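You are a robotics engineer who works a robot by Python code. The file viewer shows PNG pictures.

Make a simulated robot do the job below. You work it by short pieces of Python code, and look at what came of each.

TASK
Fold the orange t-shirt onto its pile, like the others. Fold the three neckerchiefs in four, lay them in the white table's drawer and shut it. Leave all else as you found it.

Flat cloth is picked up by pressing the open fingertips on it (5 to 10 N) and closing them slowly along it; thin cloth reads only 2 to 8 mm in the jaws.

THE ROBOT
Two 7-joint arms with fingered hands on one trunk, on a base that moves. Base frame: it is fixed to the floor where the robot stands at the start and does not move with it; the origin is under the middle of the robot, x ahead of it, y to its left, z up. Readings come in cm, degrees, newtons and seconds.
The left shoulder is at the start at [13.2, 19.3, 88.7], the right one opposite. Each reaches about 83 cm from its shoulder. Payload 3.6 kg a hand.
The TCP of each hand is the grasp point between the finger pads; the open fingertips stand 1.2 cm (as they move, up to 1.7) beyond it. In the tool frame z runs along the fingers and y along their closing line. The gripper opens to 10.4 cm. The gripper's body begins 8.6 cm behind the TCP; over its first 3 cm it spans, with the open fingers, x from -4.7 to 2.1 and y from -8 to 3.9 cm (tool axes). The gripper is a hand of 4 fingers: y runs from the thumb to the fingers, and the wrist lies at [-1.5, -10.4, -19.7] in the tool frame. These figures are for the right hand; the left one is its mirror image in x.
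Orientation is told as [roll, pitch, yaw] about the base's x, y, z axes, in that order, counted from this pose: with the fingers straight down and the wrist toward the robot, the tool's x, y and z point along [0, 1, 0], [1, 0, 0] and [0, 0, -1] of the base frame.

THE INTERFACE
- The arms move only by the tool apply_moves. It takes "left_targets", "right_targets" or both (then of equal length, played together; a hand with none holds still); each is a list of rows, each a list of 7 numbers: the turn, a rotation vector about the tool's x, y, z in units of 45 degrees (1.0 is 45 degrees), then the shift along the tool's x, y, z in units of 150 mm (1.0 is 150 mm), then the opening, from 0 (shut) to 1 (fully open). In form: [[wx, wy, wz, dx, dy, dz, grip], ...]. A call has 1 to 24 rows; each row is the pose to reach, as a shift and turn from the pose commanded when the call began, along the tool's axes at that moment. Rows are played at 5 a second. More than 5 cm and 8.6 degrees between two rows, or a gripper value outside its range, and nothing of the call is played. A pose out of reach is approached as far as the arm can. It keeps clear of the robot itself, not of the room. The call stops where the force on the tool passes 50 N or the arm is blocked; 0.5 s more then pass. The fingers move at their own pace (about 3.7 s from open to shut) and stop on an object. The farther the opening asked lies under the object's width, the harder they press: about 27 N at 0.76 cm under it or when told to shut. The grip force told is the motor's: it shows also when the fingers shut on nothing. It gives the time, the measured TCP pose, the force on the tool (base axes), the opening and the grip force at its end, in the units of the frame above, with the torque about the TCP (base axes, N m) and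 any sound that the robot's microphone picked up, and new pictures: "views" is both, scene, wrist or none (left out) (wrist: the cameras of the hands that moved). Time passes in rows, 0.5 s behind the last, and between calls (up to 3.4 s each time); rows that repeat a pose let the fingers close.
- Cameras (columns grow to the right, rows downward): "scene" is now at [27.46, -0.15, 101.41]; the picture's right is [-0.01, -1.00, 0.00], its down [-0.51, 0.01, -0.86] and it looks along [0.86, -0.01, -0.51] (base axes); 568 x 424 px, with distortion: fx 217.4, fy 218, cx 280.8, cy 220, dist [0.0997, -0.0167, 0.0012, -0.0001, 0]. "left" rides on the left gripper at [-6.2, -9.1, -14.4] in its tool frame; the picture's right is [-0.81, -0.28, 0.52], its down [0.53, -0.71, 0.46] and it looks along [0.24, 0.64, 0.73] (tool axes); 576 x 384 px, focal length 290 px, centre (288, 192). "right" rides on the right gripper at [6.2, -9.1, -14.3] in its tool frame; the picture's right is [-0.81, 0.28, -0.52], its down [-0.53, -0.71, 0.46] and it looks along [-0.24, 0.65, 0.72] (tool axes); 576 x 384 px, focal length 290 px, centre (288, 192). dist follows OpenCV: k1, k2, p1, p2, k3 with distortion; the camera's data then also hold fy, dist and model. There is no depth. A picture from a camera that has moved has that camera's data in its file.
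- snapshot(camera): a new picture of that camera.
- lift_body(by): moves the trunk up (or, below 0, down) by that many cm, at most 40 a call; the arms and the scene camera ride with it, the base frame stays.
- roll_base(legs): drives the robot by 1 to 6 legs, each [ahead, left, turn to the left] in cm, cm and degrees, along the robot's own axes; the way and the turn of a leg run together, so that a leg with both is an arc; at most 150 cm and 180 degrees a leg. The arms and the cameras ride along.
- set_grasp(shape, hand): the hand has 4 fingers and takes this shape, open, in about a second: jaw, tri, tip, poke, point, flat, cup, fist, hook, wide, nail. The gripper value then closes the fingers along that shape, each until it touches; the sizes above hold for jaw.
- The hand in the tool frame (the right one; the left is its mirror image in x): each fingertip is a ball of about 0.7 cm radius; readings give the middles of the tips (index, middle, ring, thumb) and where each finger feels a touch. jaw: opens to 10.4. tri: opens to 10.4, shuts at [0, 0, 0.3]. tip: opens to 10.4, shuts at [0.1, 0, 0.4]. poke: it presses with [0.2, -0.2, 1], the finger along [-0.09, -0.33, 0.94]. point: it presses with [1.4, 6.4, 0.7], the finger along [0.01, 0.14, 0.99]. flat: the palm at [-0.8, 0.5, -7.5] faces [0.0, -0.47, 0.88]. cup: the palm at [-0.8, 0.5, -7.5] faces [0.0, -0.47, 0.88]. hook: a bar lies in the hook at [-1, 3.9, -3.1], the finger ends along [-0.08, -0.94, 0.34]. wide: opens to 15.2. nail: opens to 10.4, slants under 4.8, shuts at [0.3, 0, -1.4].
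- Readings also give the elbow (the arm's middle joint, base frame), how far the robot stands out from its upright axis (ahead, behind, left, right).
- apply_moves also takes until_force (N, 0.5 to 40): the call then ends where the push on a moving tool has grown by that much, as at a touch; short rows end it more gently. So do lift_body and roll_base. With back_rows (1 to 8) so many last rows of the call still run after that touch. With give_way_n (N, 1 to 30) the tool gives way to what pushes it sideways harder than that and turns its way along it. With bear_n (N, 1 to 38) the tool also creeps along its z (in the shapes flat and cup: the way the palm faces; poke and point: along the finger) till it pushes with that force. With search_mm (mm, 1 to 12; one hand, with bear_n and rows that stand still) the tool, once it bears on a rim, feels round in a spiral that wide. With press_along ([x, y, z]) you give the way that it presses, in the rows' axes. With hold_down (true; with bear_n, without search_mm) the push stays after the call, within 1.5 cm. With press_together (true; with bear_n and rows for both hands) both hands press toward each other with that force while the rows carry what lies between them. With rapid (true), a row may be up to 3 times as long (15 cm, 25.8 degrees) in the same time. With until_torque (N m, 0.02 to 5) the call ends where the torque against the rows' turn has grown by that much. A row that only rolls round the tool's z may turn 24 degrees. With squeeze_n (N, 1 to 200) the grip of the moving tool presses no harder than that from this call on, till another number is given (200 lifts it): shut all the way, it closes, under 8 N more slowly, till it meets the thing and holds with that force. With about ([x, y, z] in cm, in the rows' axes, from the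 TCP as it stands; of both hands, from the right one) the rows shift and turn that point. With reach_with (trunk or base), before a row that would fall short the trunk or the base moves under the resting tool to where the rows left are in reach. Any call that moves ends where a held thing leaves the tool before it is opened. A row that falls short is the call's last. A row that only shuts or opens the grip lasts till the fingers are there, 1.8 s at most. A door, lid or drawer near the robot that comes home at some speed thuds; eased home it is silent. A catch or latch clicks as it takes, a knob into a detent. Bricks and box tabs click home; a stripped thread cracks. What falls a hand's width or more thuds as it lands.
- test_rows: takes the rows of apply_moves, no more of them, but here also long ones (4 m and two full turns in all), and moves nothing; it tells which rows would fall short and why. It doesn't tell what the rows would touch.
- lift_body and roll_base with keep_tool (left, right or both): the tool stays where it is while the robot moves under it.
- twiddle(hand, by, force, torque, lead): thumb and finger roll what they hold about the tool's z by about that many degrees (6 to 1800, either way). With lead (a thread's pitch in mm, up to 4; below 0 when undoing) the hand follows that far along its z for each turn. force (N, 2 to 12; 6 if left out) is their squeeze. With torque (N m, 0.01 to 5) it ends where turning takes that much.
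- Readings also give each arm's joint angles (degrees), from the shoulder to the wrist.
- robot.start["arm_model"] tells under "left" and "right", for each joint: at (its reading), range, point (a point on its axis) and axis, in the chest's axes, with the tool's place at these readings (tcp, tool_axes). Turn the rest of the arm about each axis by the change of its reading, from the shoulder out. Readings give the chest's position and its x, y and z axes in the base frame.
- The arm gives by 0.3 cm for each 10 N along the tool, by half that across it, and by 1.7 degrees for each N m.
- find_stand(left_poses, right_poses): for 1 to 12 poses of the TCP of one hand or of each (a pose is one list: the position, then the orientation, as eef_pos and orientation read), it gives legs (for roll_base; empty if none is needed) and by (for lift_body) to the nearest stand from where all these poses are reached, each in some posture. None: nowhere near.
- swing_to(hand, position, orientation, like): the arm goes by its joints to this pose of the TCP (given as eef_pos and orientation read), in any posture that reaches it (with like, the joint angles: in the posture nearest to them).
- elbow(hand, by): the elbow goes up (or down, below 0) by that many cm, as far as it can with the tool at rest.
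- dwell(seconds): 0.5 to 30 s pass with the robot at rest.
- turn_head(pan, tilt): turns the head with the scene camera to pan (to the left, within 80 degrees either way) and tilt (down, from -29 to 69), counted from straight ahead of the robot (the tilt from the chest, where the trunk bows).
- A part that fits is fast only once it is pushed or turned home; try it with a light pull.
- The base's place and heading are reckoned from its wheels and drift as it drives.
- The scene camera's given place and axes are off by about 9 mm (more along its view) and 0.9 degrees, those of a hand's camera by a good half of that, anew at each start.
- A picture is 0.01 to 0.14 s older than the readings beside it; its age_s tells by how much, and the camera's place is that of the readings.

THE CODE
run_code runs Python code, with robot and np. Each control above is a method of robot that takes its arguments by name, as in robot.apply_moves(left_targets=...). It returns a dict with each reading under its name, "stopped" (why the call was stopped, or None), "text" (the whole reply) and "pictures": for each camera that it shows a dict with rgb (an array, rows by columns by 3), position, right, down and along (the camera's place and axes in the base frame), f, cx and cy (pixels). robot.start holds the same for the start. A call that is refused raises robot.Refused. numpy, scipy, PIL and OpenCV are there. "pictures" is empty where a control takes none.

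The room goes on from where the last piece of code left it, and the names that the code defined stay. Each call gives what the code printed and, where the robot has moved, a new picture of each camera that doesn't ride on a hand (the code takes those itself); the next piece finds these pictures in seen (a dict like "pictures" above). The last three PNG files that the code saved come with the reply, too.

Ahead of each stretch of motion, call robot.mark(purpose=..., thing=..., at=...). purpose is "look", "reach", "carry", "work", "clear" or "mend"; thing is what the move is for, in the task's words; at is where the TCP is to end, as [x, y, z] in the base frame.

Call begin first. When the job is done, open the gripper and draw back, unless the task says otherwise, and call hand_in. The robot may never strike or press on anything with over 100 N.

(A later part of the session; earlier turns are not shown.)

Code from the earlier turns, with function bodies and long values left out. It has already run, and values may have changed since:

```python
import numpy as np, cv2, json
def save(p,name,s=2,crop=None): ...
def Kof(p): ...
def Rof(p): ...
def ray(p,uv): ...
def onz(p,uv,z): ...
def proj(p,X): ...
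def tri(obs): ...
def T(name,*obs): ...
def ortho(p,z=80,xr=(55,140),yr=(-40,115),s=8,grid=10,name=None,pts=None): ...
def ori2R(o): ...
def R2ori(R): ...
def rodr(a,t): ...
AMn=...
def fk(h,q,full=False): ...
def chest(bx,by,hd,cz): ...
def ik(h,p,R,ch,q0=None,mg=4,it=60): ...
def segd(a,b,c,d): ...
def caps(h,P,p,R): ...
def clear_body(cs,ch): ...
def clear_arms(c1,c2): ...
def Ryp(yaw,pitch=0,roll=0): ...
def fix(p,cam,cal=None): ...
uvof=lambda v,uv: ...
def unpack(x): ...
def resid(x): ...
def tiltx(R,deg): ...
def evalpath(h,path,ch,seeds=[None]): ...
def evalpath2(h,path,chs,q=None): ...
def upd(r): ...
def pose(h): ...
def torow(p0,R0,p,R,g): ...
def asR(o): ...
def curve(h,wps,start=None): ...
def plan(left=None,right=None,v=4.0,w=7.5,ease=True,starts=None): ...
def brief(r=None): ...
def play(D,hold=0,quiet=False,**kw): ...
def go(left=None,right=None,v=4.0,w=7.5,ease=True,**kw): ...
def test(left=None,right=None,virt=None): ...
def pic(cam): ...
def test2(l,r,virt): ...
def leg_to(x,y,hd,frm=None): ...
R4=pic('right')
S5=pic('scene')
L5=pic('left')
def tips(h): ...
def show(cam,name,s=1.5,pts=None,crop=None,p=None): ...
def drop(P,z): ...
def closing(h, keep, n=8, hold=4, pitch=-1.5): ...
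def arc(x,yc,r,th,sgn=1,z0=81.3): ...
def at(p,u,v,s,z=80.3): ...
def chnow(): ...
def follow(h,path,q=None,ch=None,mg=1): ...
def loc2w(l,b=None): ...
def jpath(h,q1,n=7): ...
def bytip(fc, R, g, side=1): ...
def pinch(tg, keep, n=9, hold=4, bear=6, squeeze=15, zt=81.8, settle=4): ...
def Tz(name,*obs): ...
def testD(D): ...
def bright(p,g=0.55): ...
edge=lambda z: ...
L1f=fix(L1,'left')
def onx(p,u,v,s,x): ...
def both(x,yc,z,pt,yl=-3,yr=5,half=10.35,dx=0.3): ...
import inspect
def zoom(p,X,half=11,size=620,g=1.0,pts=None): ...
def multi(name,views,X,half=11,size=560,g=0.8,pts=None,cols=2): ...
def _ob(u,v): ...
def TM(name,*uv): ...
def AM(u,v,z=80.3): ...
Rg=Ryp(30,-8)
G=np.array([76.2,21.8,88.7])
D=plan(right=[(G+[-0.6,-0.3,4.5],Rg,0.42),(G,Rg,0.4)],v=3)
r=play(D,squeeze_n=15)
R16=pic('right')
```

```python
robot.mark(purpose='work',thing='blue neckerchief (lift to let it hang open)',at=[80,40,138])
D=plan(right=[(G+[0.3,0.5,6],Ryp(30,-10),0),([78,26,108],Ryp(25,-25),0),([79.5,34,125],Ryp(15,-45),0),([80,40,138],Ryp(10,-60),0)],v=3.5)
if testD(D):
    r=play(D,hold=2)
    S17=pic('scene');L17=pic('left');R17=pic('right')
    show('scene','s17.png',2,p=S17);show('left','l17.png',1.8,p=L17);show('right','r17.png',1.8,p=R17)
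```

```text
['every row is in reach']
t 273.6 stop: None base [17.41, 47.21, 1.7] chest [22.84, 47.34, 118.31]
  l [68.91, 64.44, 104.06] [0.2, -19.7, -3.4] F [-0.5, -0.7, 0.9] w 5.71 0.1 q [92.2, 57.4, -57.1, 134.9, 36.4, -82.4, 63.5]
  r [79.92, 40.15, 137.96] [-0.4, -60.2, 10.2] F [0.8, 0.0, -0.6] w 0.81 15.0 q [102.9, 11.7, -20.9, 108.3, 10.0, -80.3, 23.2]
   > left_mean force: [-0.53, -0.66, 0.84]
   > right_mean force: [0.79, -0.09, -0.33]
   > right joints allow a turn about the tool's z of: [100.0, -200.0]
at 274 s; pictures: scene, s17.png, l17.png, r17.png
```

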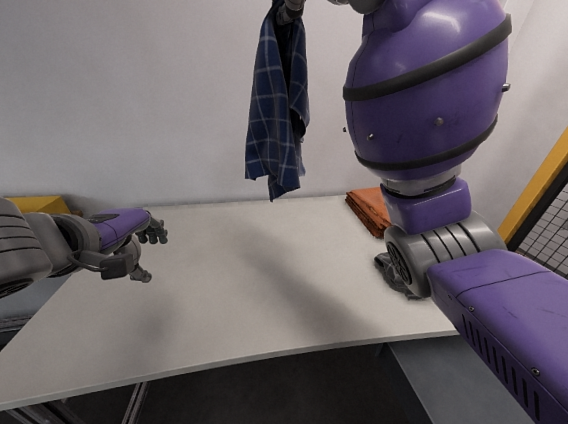

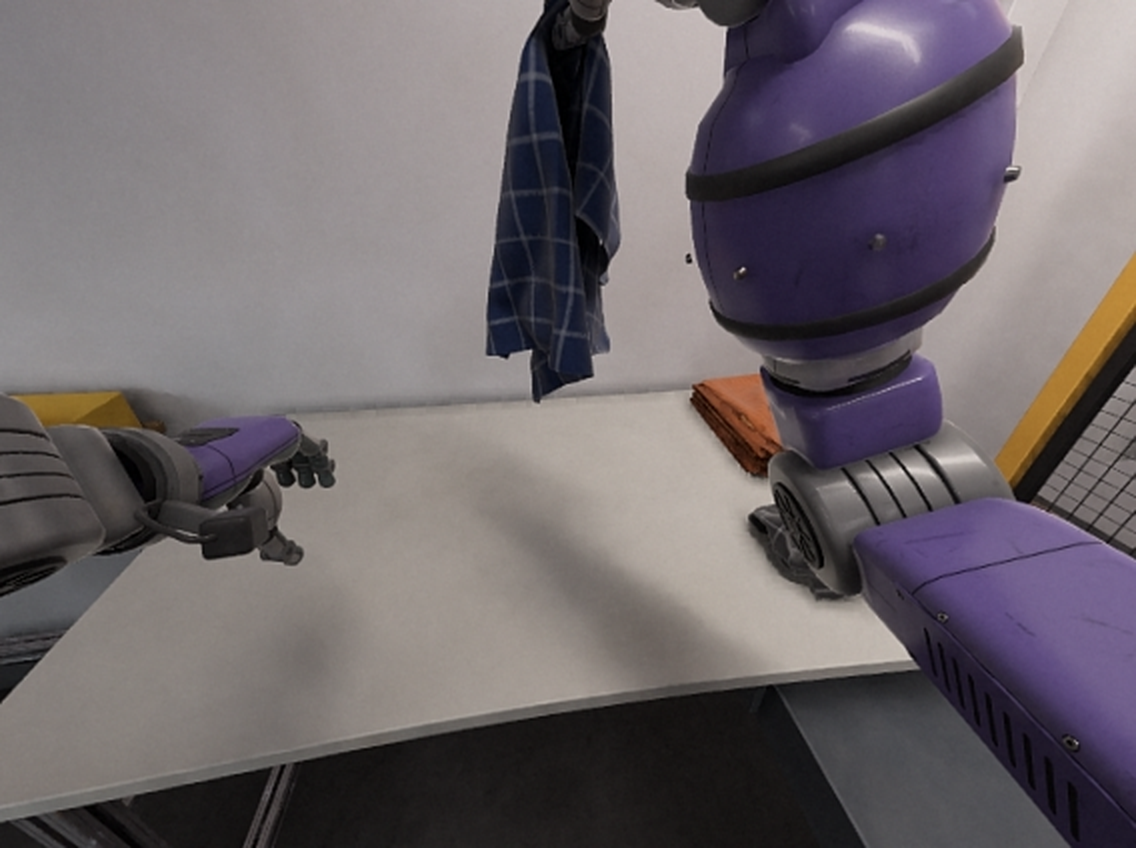

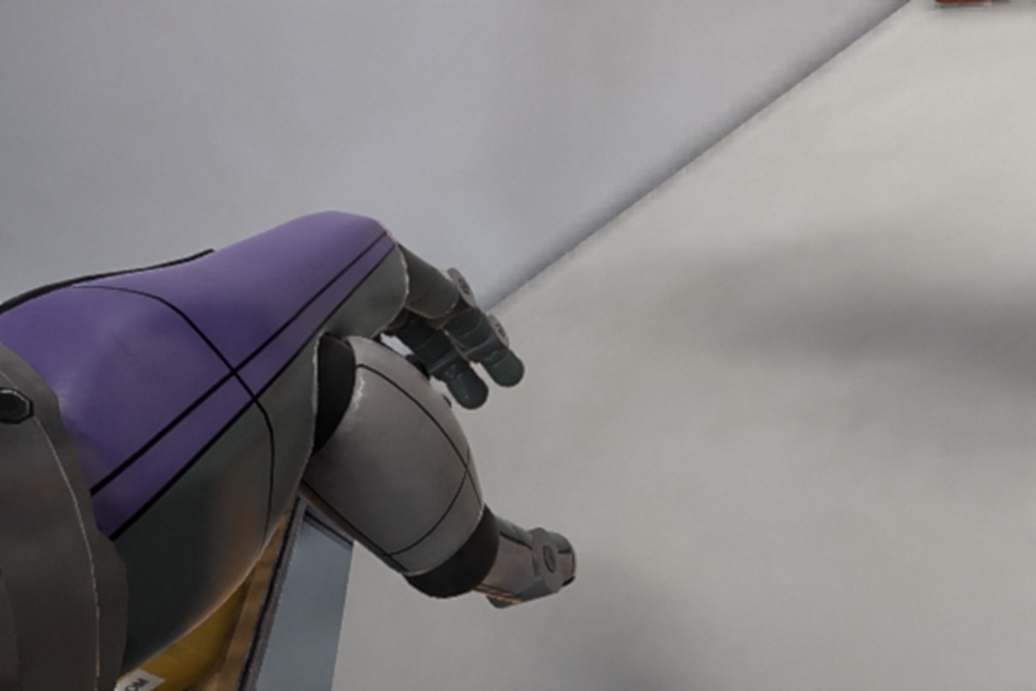

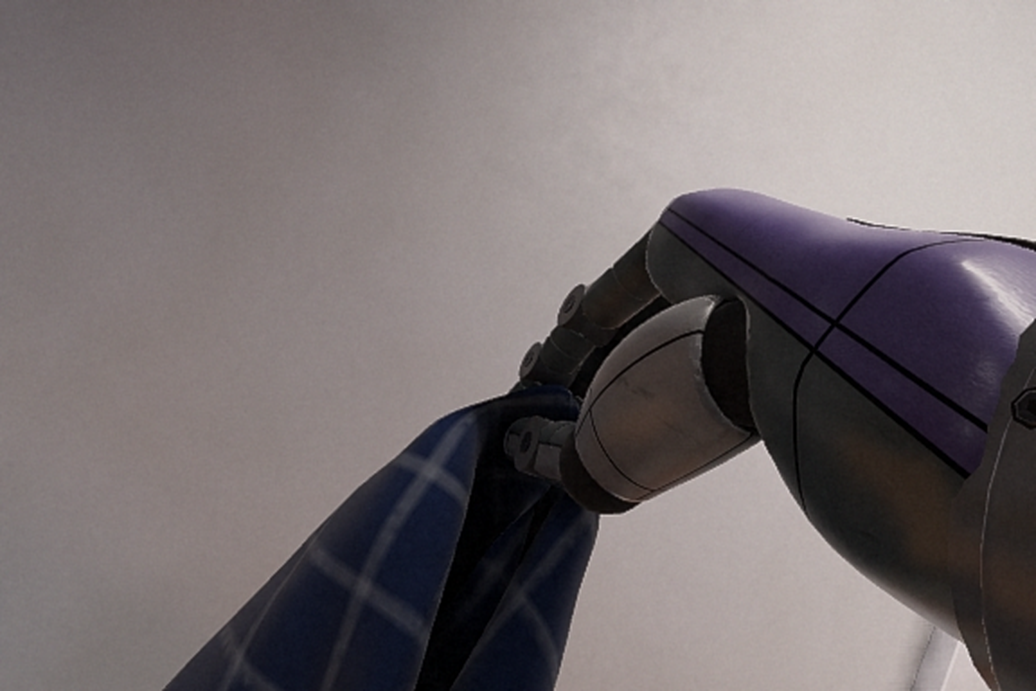

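```python
multi('m.png',[S17],[80,41,118],half=20,size=1000,cols=1,g=0.6)
for u,v in[(538,401),(487,354),(608,351),(590,376),(606,283)]:
    print(onx(S17,((u+.5)/2-.5,(v+.5)/2-.5),79).round(1))
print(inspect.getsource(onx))
```

```text
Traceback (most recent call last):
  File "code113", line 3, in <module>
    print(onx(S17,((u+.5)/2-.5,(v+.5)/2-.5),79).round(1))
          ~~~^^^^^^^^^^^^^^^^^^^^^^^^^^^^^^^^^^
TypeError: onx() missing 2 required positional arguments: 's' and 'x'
at 274 s; pictures: m.png
```

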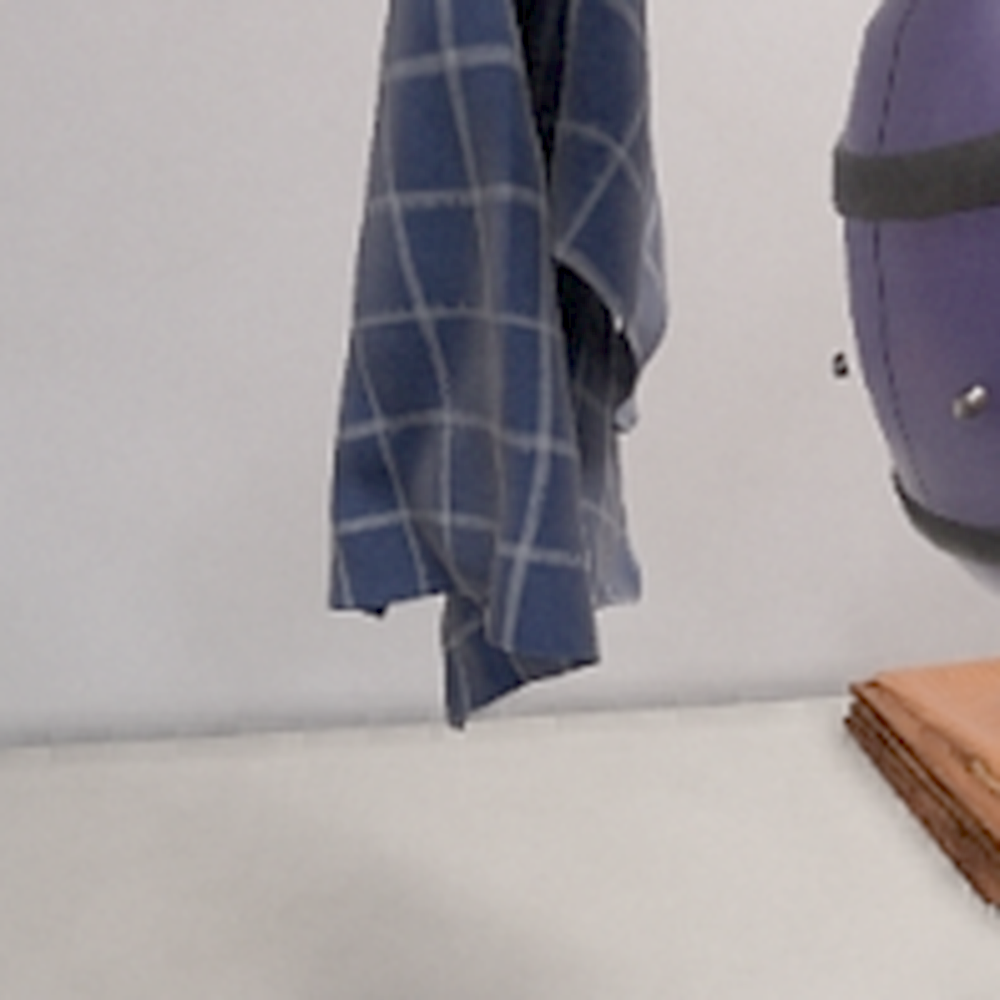

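```python
def HS(h,az,el=0,roll=0):
    a,e=np.radians([az,el]);z=np.array([np.cos(a)*np.cos(e),np.sin(a)*np.cos(e),np.sin(e)])
    up=np.array([0,0,1.])-z*z[2];up/=np.linalg.norm(up);x=up if h=='right' else -up
    return np.c_[x,np.cross(z,x),z]@rodr([0,0,1],np.radians(roll))
for u,v in[(538,401),(487,354),(608,351),(590,376),(606,283)]:
    print(onx(S17,u,v,2,79).round(1))
for az in (-30,-60,-90):
    follow('left',[([72,57,107],HS('left',az,-10)),([78,44,108],HS('left',az,-10))])
robot.mark(purpose='reach',thing='blue neckerchief (lowest corner)',at=[78,44,108])
D=plan(left=[([71,56,106],HS('left',-60,-15),0.42)],v=4)
if testD(D):
    play(D)
    S18=pic('scene');L18=pic('left')
    show('scene','s18.png',2,p=S18);show('left','l18.png',1.8,p=L18)
```

```text
[ 79.   43.2 108.8]
[ 79.   48.2 114.4]
[ 79.   35.7 114.2]
[ 79.   37.5 111.5]
[ 79.   36.3 121. ]
l [ 72  57 107] [ 61.  32. -49. 135. -23. -87. 142.] e0.0 elb [41. 82. 95.]
l [ 78  44 108] [ 73.   8. -57. 110. -30. -88. 142.] e0.0 elb [47. 69. 96.]
l [ 72  57 107] [ 55.  49. -34. 131.  12. -44. 129.] e0.0 elb [35. 90. 99.]
l [ 78  44 108] [ 69.  22. -46. 115.   2. -54. 125.] e0.0 elb [45. 77. 96.]
l [ 72  57 107] [ 68.  56. -41. 109. 105. -25.  46.] e0.0 elb [ 37.  92. 104.]
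l [ 78  44 108] [ 85.  36. -58.  97.  74. -22.  75.] e0.0 elb [ 47.  83. 104.]
['every row is in reach']
t 277.3 stop: None base [17.41, 47.21, 1.7] chest [22.81, 47.36, 118.43]
  l [70.98, 55.98, 105.92] [-75.0, 0.0, 29.9] F [-0.3, -2.8, 2.6] w 4.4 0.0 q [56.1, 48.7, -36.0, 133.2, 13.2, -50.2, 126.2]
  r [79.92, 40.13, 137.94] [-0.5, -60.3, 10.2] F [1.1, 0.0, -0.6] w 0.81 14.8 q [102.5, 11.8, -20.9, 108.5, 10.0, -80.1, 23.3]
   > left joints allow a turn about the tool's z of: [350.0, -100.0]
at 277 s; pictures: scene, s18.png, l18.png
```

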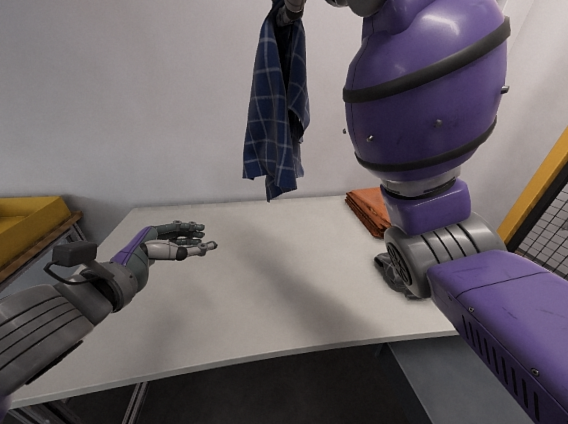

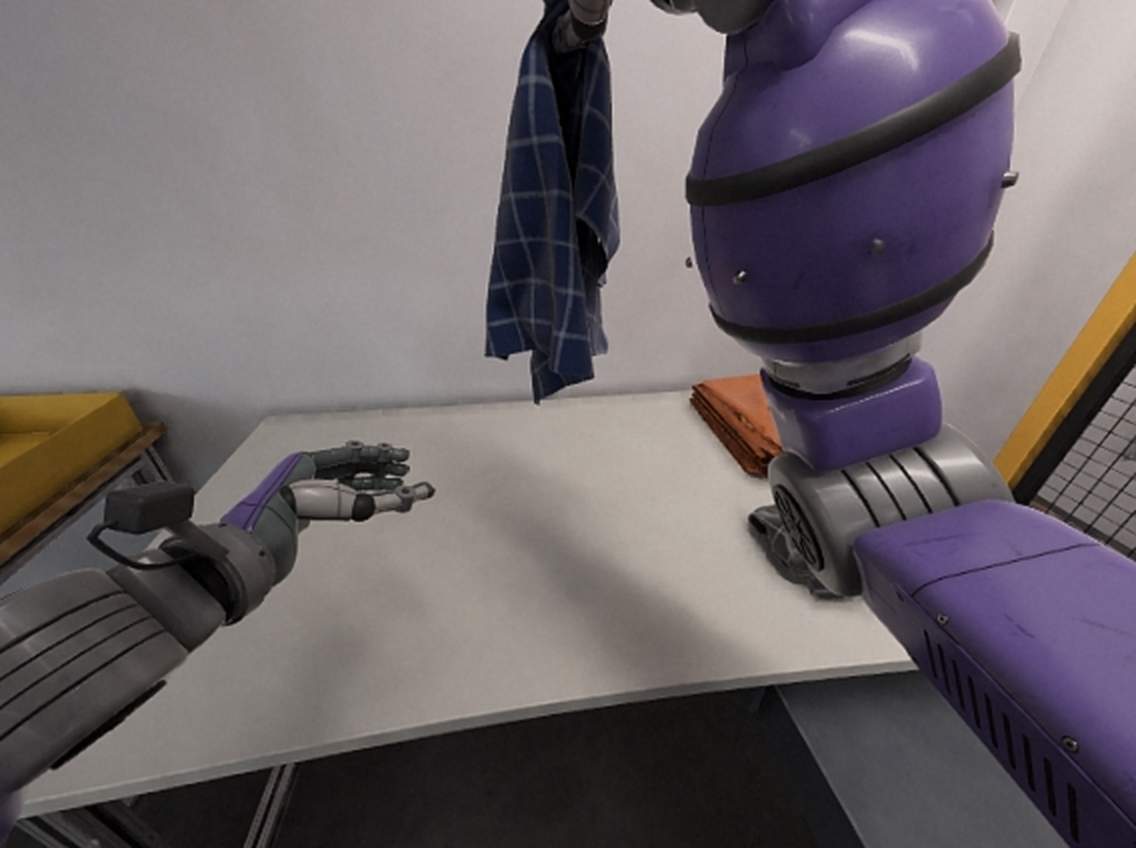

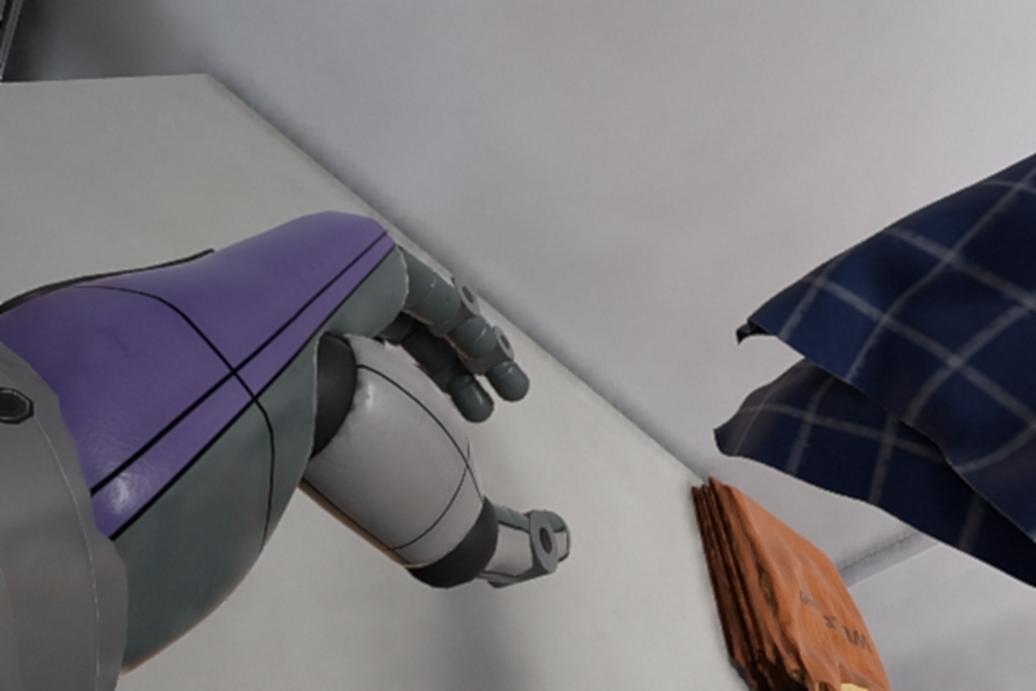

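```python
X=T('tip',(S18,538,403,2),(L18,718,448,1.8))
multi('m.png',[S18,L18],X+[0,0,4],half=9,size=700,cols=2,g=0.55)
```

```text
tip [ 82.16  42.94 106.81] [0.12 0.12]
at 277 s; pictures: m.png
```

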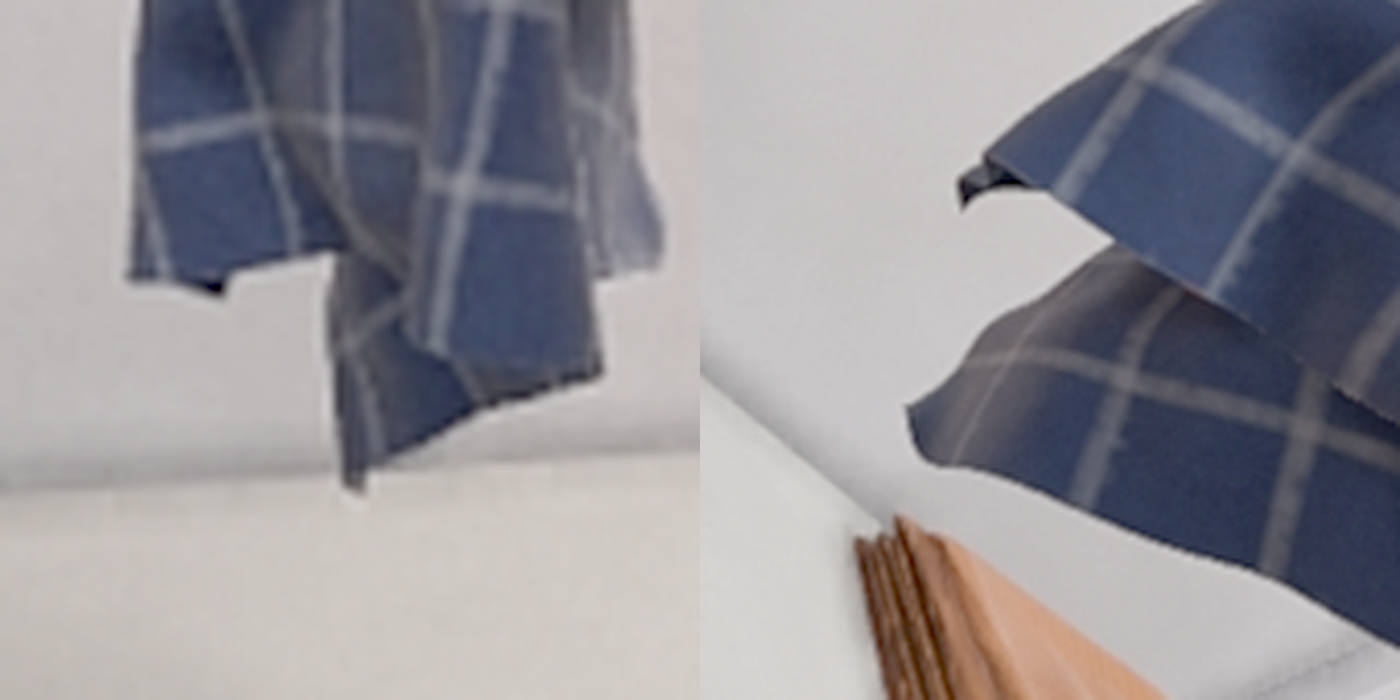

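```python
c0=TM('corner',(360,492),(908,405))
c1=TM('l1 bottom',(385,457),(945,462))
c2=TM('cross',(348,345),(1012,352))
c3=TM('l2 bottom',(480,408),(1082,507))
c4=TM('side line end',(331,352),(968,362))
c5=TM('fold left',(130,277),(985,158))
c6=TM('other',(225,293),(962,208))
print(np.linalg.norm(c1-c0),np.linalg.norm(c2-c1),np.linalg.norm(c3-c1),np.linalg.norm(c4-c0),np.linalg.norm(c4-c2))
```

```text
corner [ 83.27  43.07 106.71] [0.37 0.37]
l1 bottom [ 82.22  42.24 107.39] [0.43 0.43]
cross [ 83.25  43.07 110.3 ] [0.37 0.37]
l2 bottom [ 81.19  39.79 109.2 ] [0.41 0.41]
side line end [ 83.62  43.44 109.6 ] [0.7 0.7]
fold left [ 81.89  48.52 113.11] [0.19 0.19]
other [ 84.6   46.26 111.56] [0.17 0.17]
1.49872474770101 3.1923738642722905 3.2211070271951705 2.938037427836241 0.8724529113299523
at 277 s; pictures: none, as the robot has not moved
```

```python
Rl=HS('left',-122,12)
Gc=np.array([83.5,43.0,108.0])
W=[([79,56,105.5],HS('left',-95,0),0.42),(Gc-Rl[:,2]*7.5,Rl,0.42)]
follow('left',W+[(Gc,Rl)])
D=plan(left=W,v=4)
if testD(D):
    play(D)
    S19=pic('scene');L19=pic('left')
    show('left','l19.png',1.8,p=L19)
    multi('m.png',[S19,L19],Gc+[0,0,2],half=9,size=700,cols=2,g=0.55)
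```

```text
l [ 79.   56.  105.5] [ 114.   48. -109.   82.   39.   33.  136.] e0.0 elb [ 46.  89. 115.]
l [ 87.39  49.22 106.44] [ 107.   12. -114.   22.   35.   73.  167.] e4.6 elb [ 54.  71. 111.]
l [ 83.5  43.  108. ] [ 107.    5. -114.   19.   35.   75.  167.] e1.6 elb [ 55.  67. 111.]
['left hand would fall short: row 9, 10 (row 9: the arm is stretched; short by 3.0 cm and 7.0 degrees; the last pose is in reach with the trunk moved by -25.0 cm; with reach_with the robot looks for a place from which the rows are in reach)']
at 277 s; pictures: scene
```

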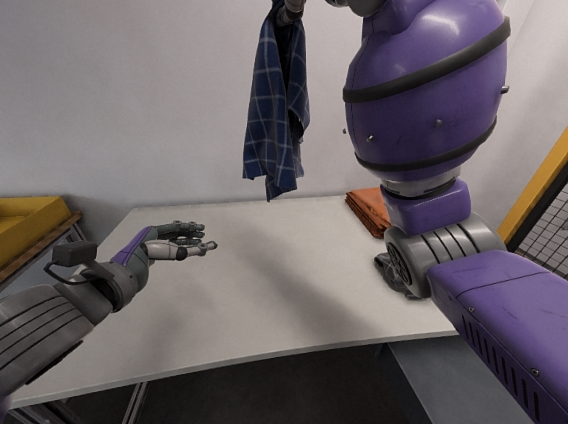

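```python
pr,Rr=pose('right')
dz=50;pr2=np.array([75,39,136.]);Rr2=rodr([0,0,1],np.radians(dz))@Rr
G2=pr2+rodr([0,0,1],np.radians(dz))@(Gc-pr);print(G2)
Rl=HS('left',-80,8)
follow('right',[(pr2,Rr2)]);follow('left',[(G2-Rl[:,2]*10,Rl),(G2,Rl)])
D=plan(left=[(G2-Rl[:,2]*11+[0,0,-1.5],Rl,0.42)],right=[(pr2,Rr2,0)],v=3,w=6)
if testD(D):
    play(D,hold=2)
    S19=pic('scene');L19=pic('left')
    show('left','l19.png',1.8,p=L19)
    multi('m.png',[S19,L19],G2+[0,0,2],half=9,size=700,cols=2,g=0.55)
```

```text
[ 75.1   43.59 106.06]
r [ 75.  39. 136.] [ 97.  21.  -3.  94.  82. -70. -14.] e0.0 elb [ 54.  18. 110.]
l [ 73.38  53.34 104.67] [ 58.  47. -45. 109.  23.  -0. 126.] e0.0 elb [37. 88. 99.]
l [ 75.1   43.59 106.06] [ 62.  29. -46. 106.  18. -12. 122.] e0.0 elb [41. 80. 95.]
['every row is in reach']
t 279.8 stop: None base [17.41, 47.21, 1.7] chest [22.81, 47.36, 118.43]
  l [73.21, 54.31, 103.07] [-98.1, -0.2, 10.2] F [0.3, -2.7, 2.6] w 4.4 0.1 q [56.2, 47.4, -44.8, 107.1, 22.6, 3.3, 125.2]
  r [74.96, 38.9, 136.01] [0.2, -60.4, 59.8] F [0.2, -1.0, -0.6] w 0.78 14.5 q [97.1, 19.5, -0.7, 93.7, 80.7, -72.3, -14.2]
   > left_mean force: [0.49, -2.77, 2.53]
   > right_mean force: [0.3, -1.16, -0.71]
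   > left joints allow a turn about the tool's z of: [360.0, -30.0]
   > right joints allow a turn about the tool's z of: [210.0, -90.0]
at 280 s; pictures: scene, l19.png, m.png
```

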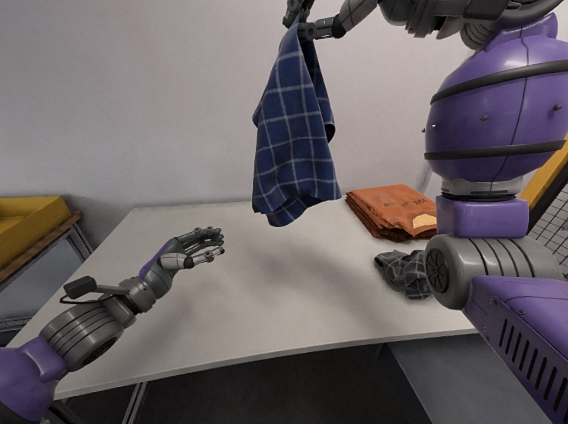

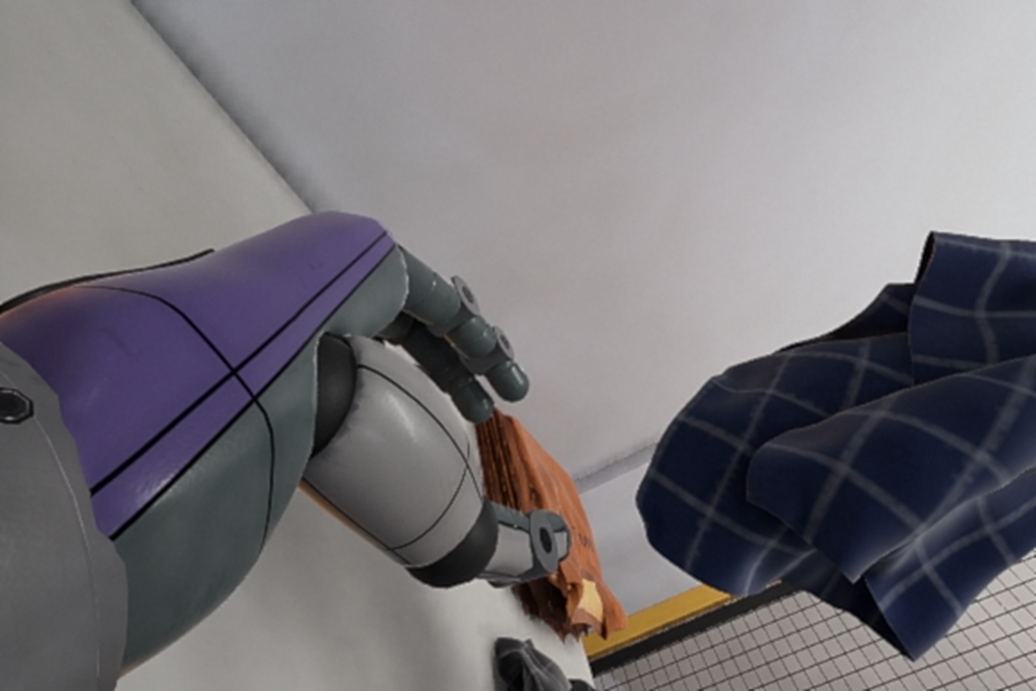

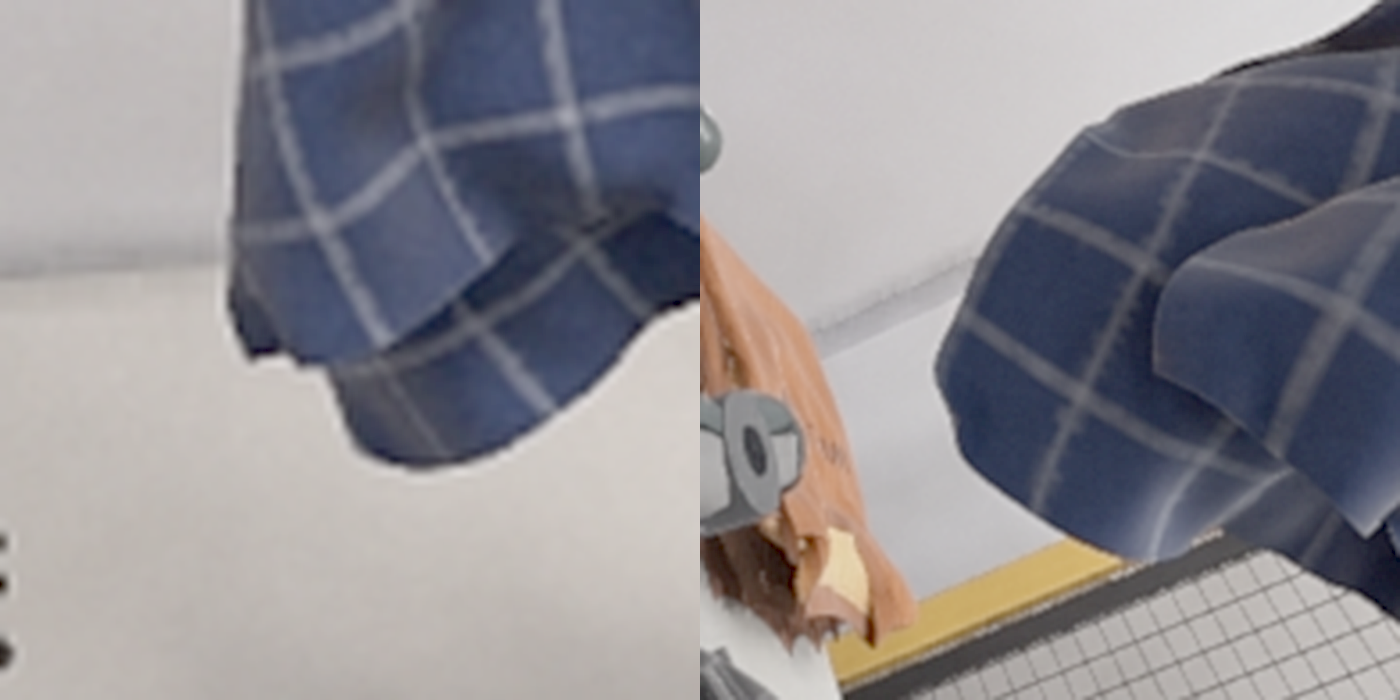

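```python
S19=pic('scene');L19=pic('left');R19=pic('right')
show('left','l19.png',1.8,p=L19);show('right','r19.png',1.8,p=R19)
multi('m.png',[S19,L19],G2+[0,-3,9],half=15,size=750,cols=2,g=0.55)
```

```text
at 281 s; pictures: l19.png, r19.png, m.png
```

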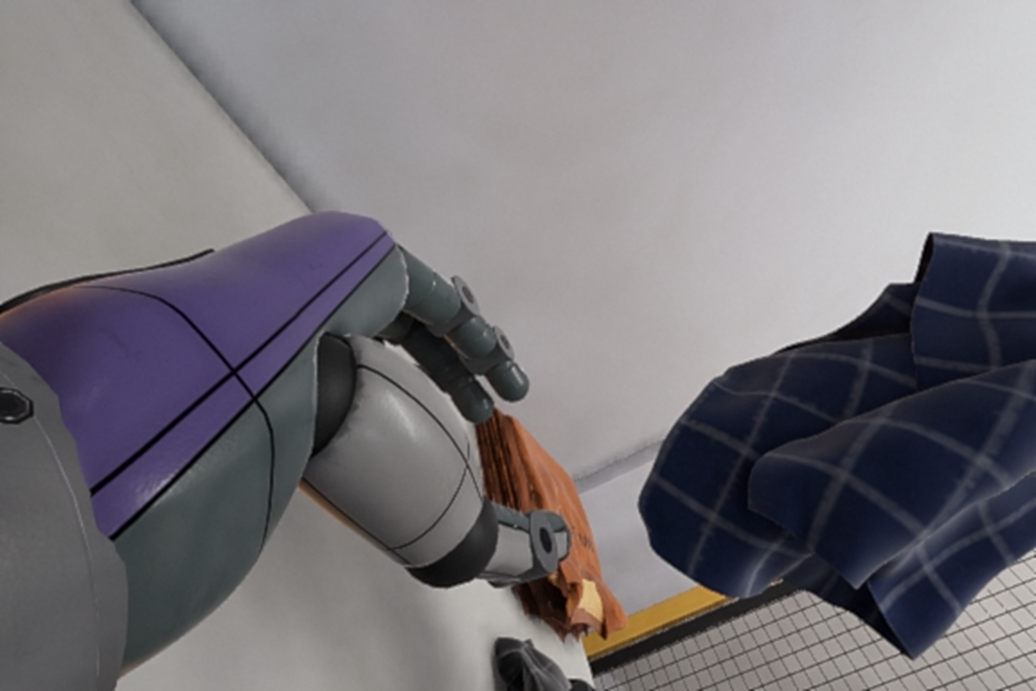

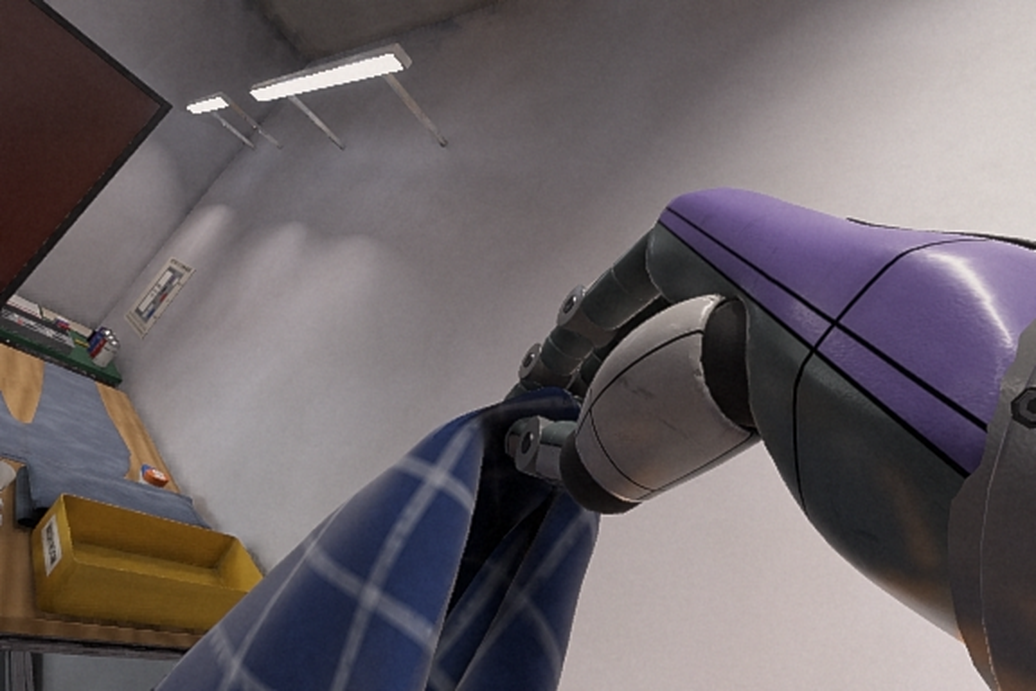

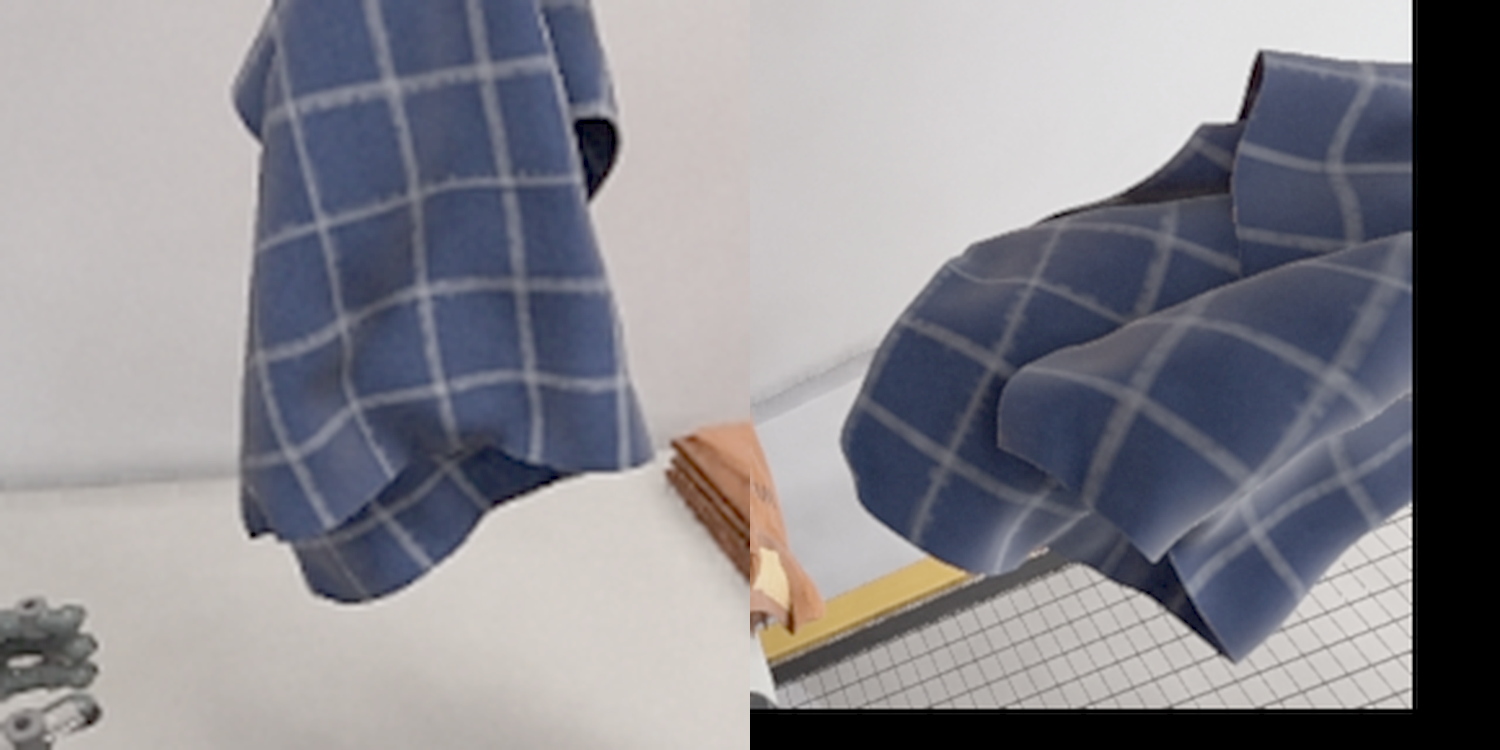

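```python
multi('m.png',[S19,L19],G2+[0,-2,1],half=6,size=750,cols=2,g=0.5)
```

```text
at 281 s; pictures: m.png
```

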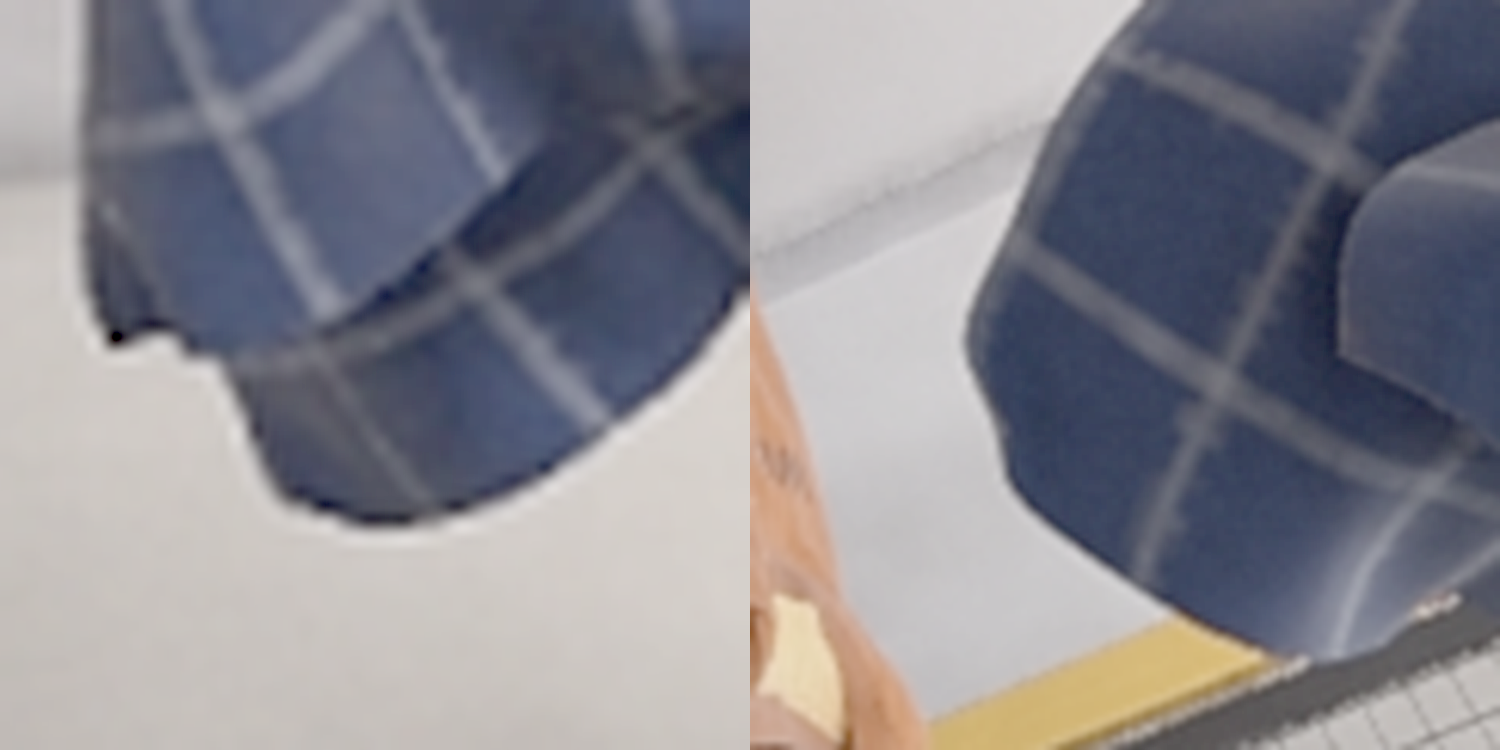

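```python
a1=TM('cross1',(318,352),(1218,385))
a2=TM('cross2',(472,282),(1425,487))
b1=TM('bot1',(432,512),(1138,580))
b2=TM('bot2',(608,422),(1338,655))
e1=TM('edge end',(228,366),(1012,240))
e0=TM('chamfer low',(285,495),(1010,480))
e2=TM('chamfer up',(255,430),(968,340))
print([np.linalg.norm(x-y).round(2) for x,y in[(a1,a2),(a1,b1),(a1,e1),(b1,b2),(b1,e0)]])
print(L19['position'],S19['position'])
```

```text
cross1 [ 73.97  42.86 108.23] [0.12 0.12]
cross2 [ 72.54  40.63 110.14] [0.12 0.12]
bot1 [ 72.66  41.22 105.97] [0.11 0.11]
bot2 [ 71.69  38.64 108.02] [0.14 0.14]
edge end [ 76.55  44.19 106.57] [0.09 0.09]
chamfer low [ 73.87  43.4  105.31] [0.41 0.41]
chamfer up [ 75.77  43.76 105.52] [0.31 0.31]
[np.float64(3.26), np.float64(3.09), np.float64(3.34), np.float64(3.44), np.float64(2.57)]
[ 61.73  67.91 107.21] [ 36.04  45.77 130.79]
at 281 s; pictures: none, as the robot has not moved
```

```python
pr,Rr=pose('right');Gc=np.array([74.6,42.9,106.2])
for dz,az,el in[(25,-108,25),(40,-100,30),(50,-90,30),(40,-95,20)]:
    Z=rodr([0,0,1],np.radians(dz));pr2=np.array([75,39,136.]);G2=pr2+Z@(Gc-pr);Rl=HS('left',az,el)
    print(dz,az,el,G2.round(1))
    follow('right',[(pr2,Z@Rr)]);follow('left',[(G2-Rl[:,2]*6,Rl),(G2,Rl)])
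print(AMn['left']['rg'].T,AMn['right']['rg'].T)
```

```text
25 -108 25 [ 73.   42.5 106.2]
r [ 75.  39. 136.] [108.  16.   0.  63. 103. -87. -36.] e0.0 elb [ 55.  21. 115.]
l [ 74.66  47.64 103.65] [ 83.  34. -77.  73.  23.  45. 149.] e0.0 elb [ 47.  82. 102.]
l [ 72.98  42.47 106.19] [ 83.  31. -75.  82.  25.  35. 145.] e0.0 elb [ 47.  81. 102.]
40 -100 30 [ 72.2  41.8 106.2]
r [ 75.  39. 136.] [ 122.   13.   -1.   31.  109. -102.  -52.] e0.0 elb [ 55.  22. 123.]
l [ 73.06  46.95 103.19] [ 70.  33. -64.  83.  26.  36. 138.] e0.0 elb [43. 82. 98.]
l [ 72.15  41.83 106.19] [ 70.  28. -62.  89.  27.  26. 134.] e0.0 elb [44. 80. 97.]
50 -90 30 [ 71.7  41.3 106.2]
r [ 75.  39. 136.] [ 133.   11.   -3.    5.  108. -112.  -64.] e1.9 elb [ 54.  23. 128.]
l [ 71.7   46.49 103.19] [ 55.  30. -49.  94.  23.  23. 127.] e0.0 elb [39. 81. 94.]
l [ 71.7   41.3  106.19] [ 56.  22. -48.  96.  23.  14. 123.] e0.0 elb [40. 77. 92.]
40 -95 20 [ 72.2  41.8 106.2]
r [ 75.  39. 136.] [ 122.   13.   -1.   31.  109. -102.  -52.] e0.0 elb [ 55.  22. 123.]
l [ 72.64  47.45 104.14] [ 70.  39. -62.  94.  26.  22. 133.] e0.0 elb [42. 85. 99.]
l [ 72.15  41.83 106.19] [ 69.  32. -59.  97.  26.  13. 128.] e0.0 elb [43. 82. 98.]
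[[ -66.  -23. -147.    2. -164. -115. -172.]
 [ 170.  147.  147.  144.  164.  115.  172.]] [[ -66.  -23. -147.    2. -164. -115. -172.]
 [ 170.  147.  147.  144.  164.  115.  172.]]
at 281 s; pictures: none, as the robot has not moved
```

```python
Z=rodr([0,0,1],np.radians(22));pr2=pr.copy();G2=pr2+Z@(Gc-pr);Rl=HS('left',-108,25)
D=plan(left=[(G2-Rl[:,2]*4.5,Rl,0.42)],right=[(pr2,Z@Rr,0)],v=2.5,w=6)
if testD(D):
    play(D,hold=2)
```

```text
['every row is in reach']
t 282.5 stop: None base [17.41, 47.21, 1.7] chest [22.8, 47.36, 118.43]
  l [74.28, 46.34, 104.22] [-115.1, 0.2, -18.2] F [1.0, -2.1, 2.1] w 4.4 0.1 q [81.9, 32.9, -74.7, 75.3, 20.8, 42.4, 149.6]
  r [74.97, 38.98, 136.1] [-0.2, -60.4, 82.2] F [-0.6, -1.1, -0.7] w 0.78 15.4 q [106.2, 15.4, 1.6, 67.2, 99.9, -86.0, -33.9]
   > left_mean force: [1.11, -2.12, 2.08]
   > right_mean force: [-0.63, -1.15, -0.64]
   > left joints allow a turn about the tool's z of: [60.0, -20.0]
   > right joints allow a turn about the tool's z of: [170.0, -40.0]
at 283 s; pictures: scene
```

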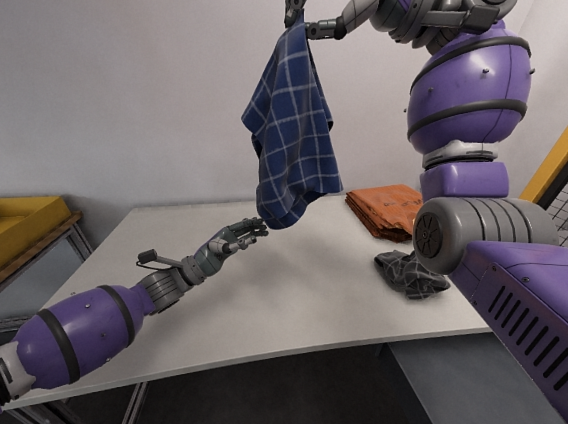

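```python
S20=pic('scene');L20=pic('left')
show('left','l20.png',1.8,p=L20,pts=[G2])
multi('m.png',[S20,L20],G2+[0,0,1],half=6,size=750,cols=2,g=0.5,pts=[G2])
```

```text
at 283 s; pictures: l20.png, m.png
```

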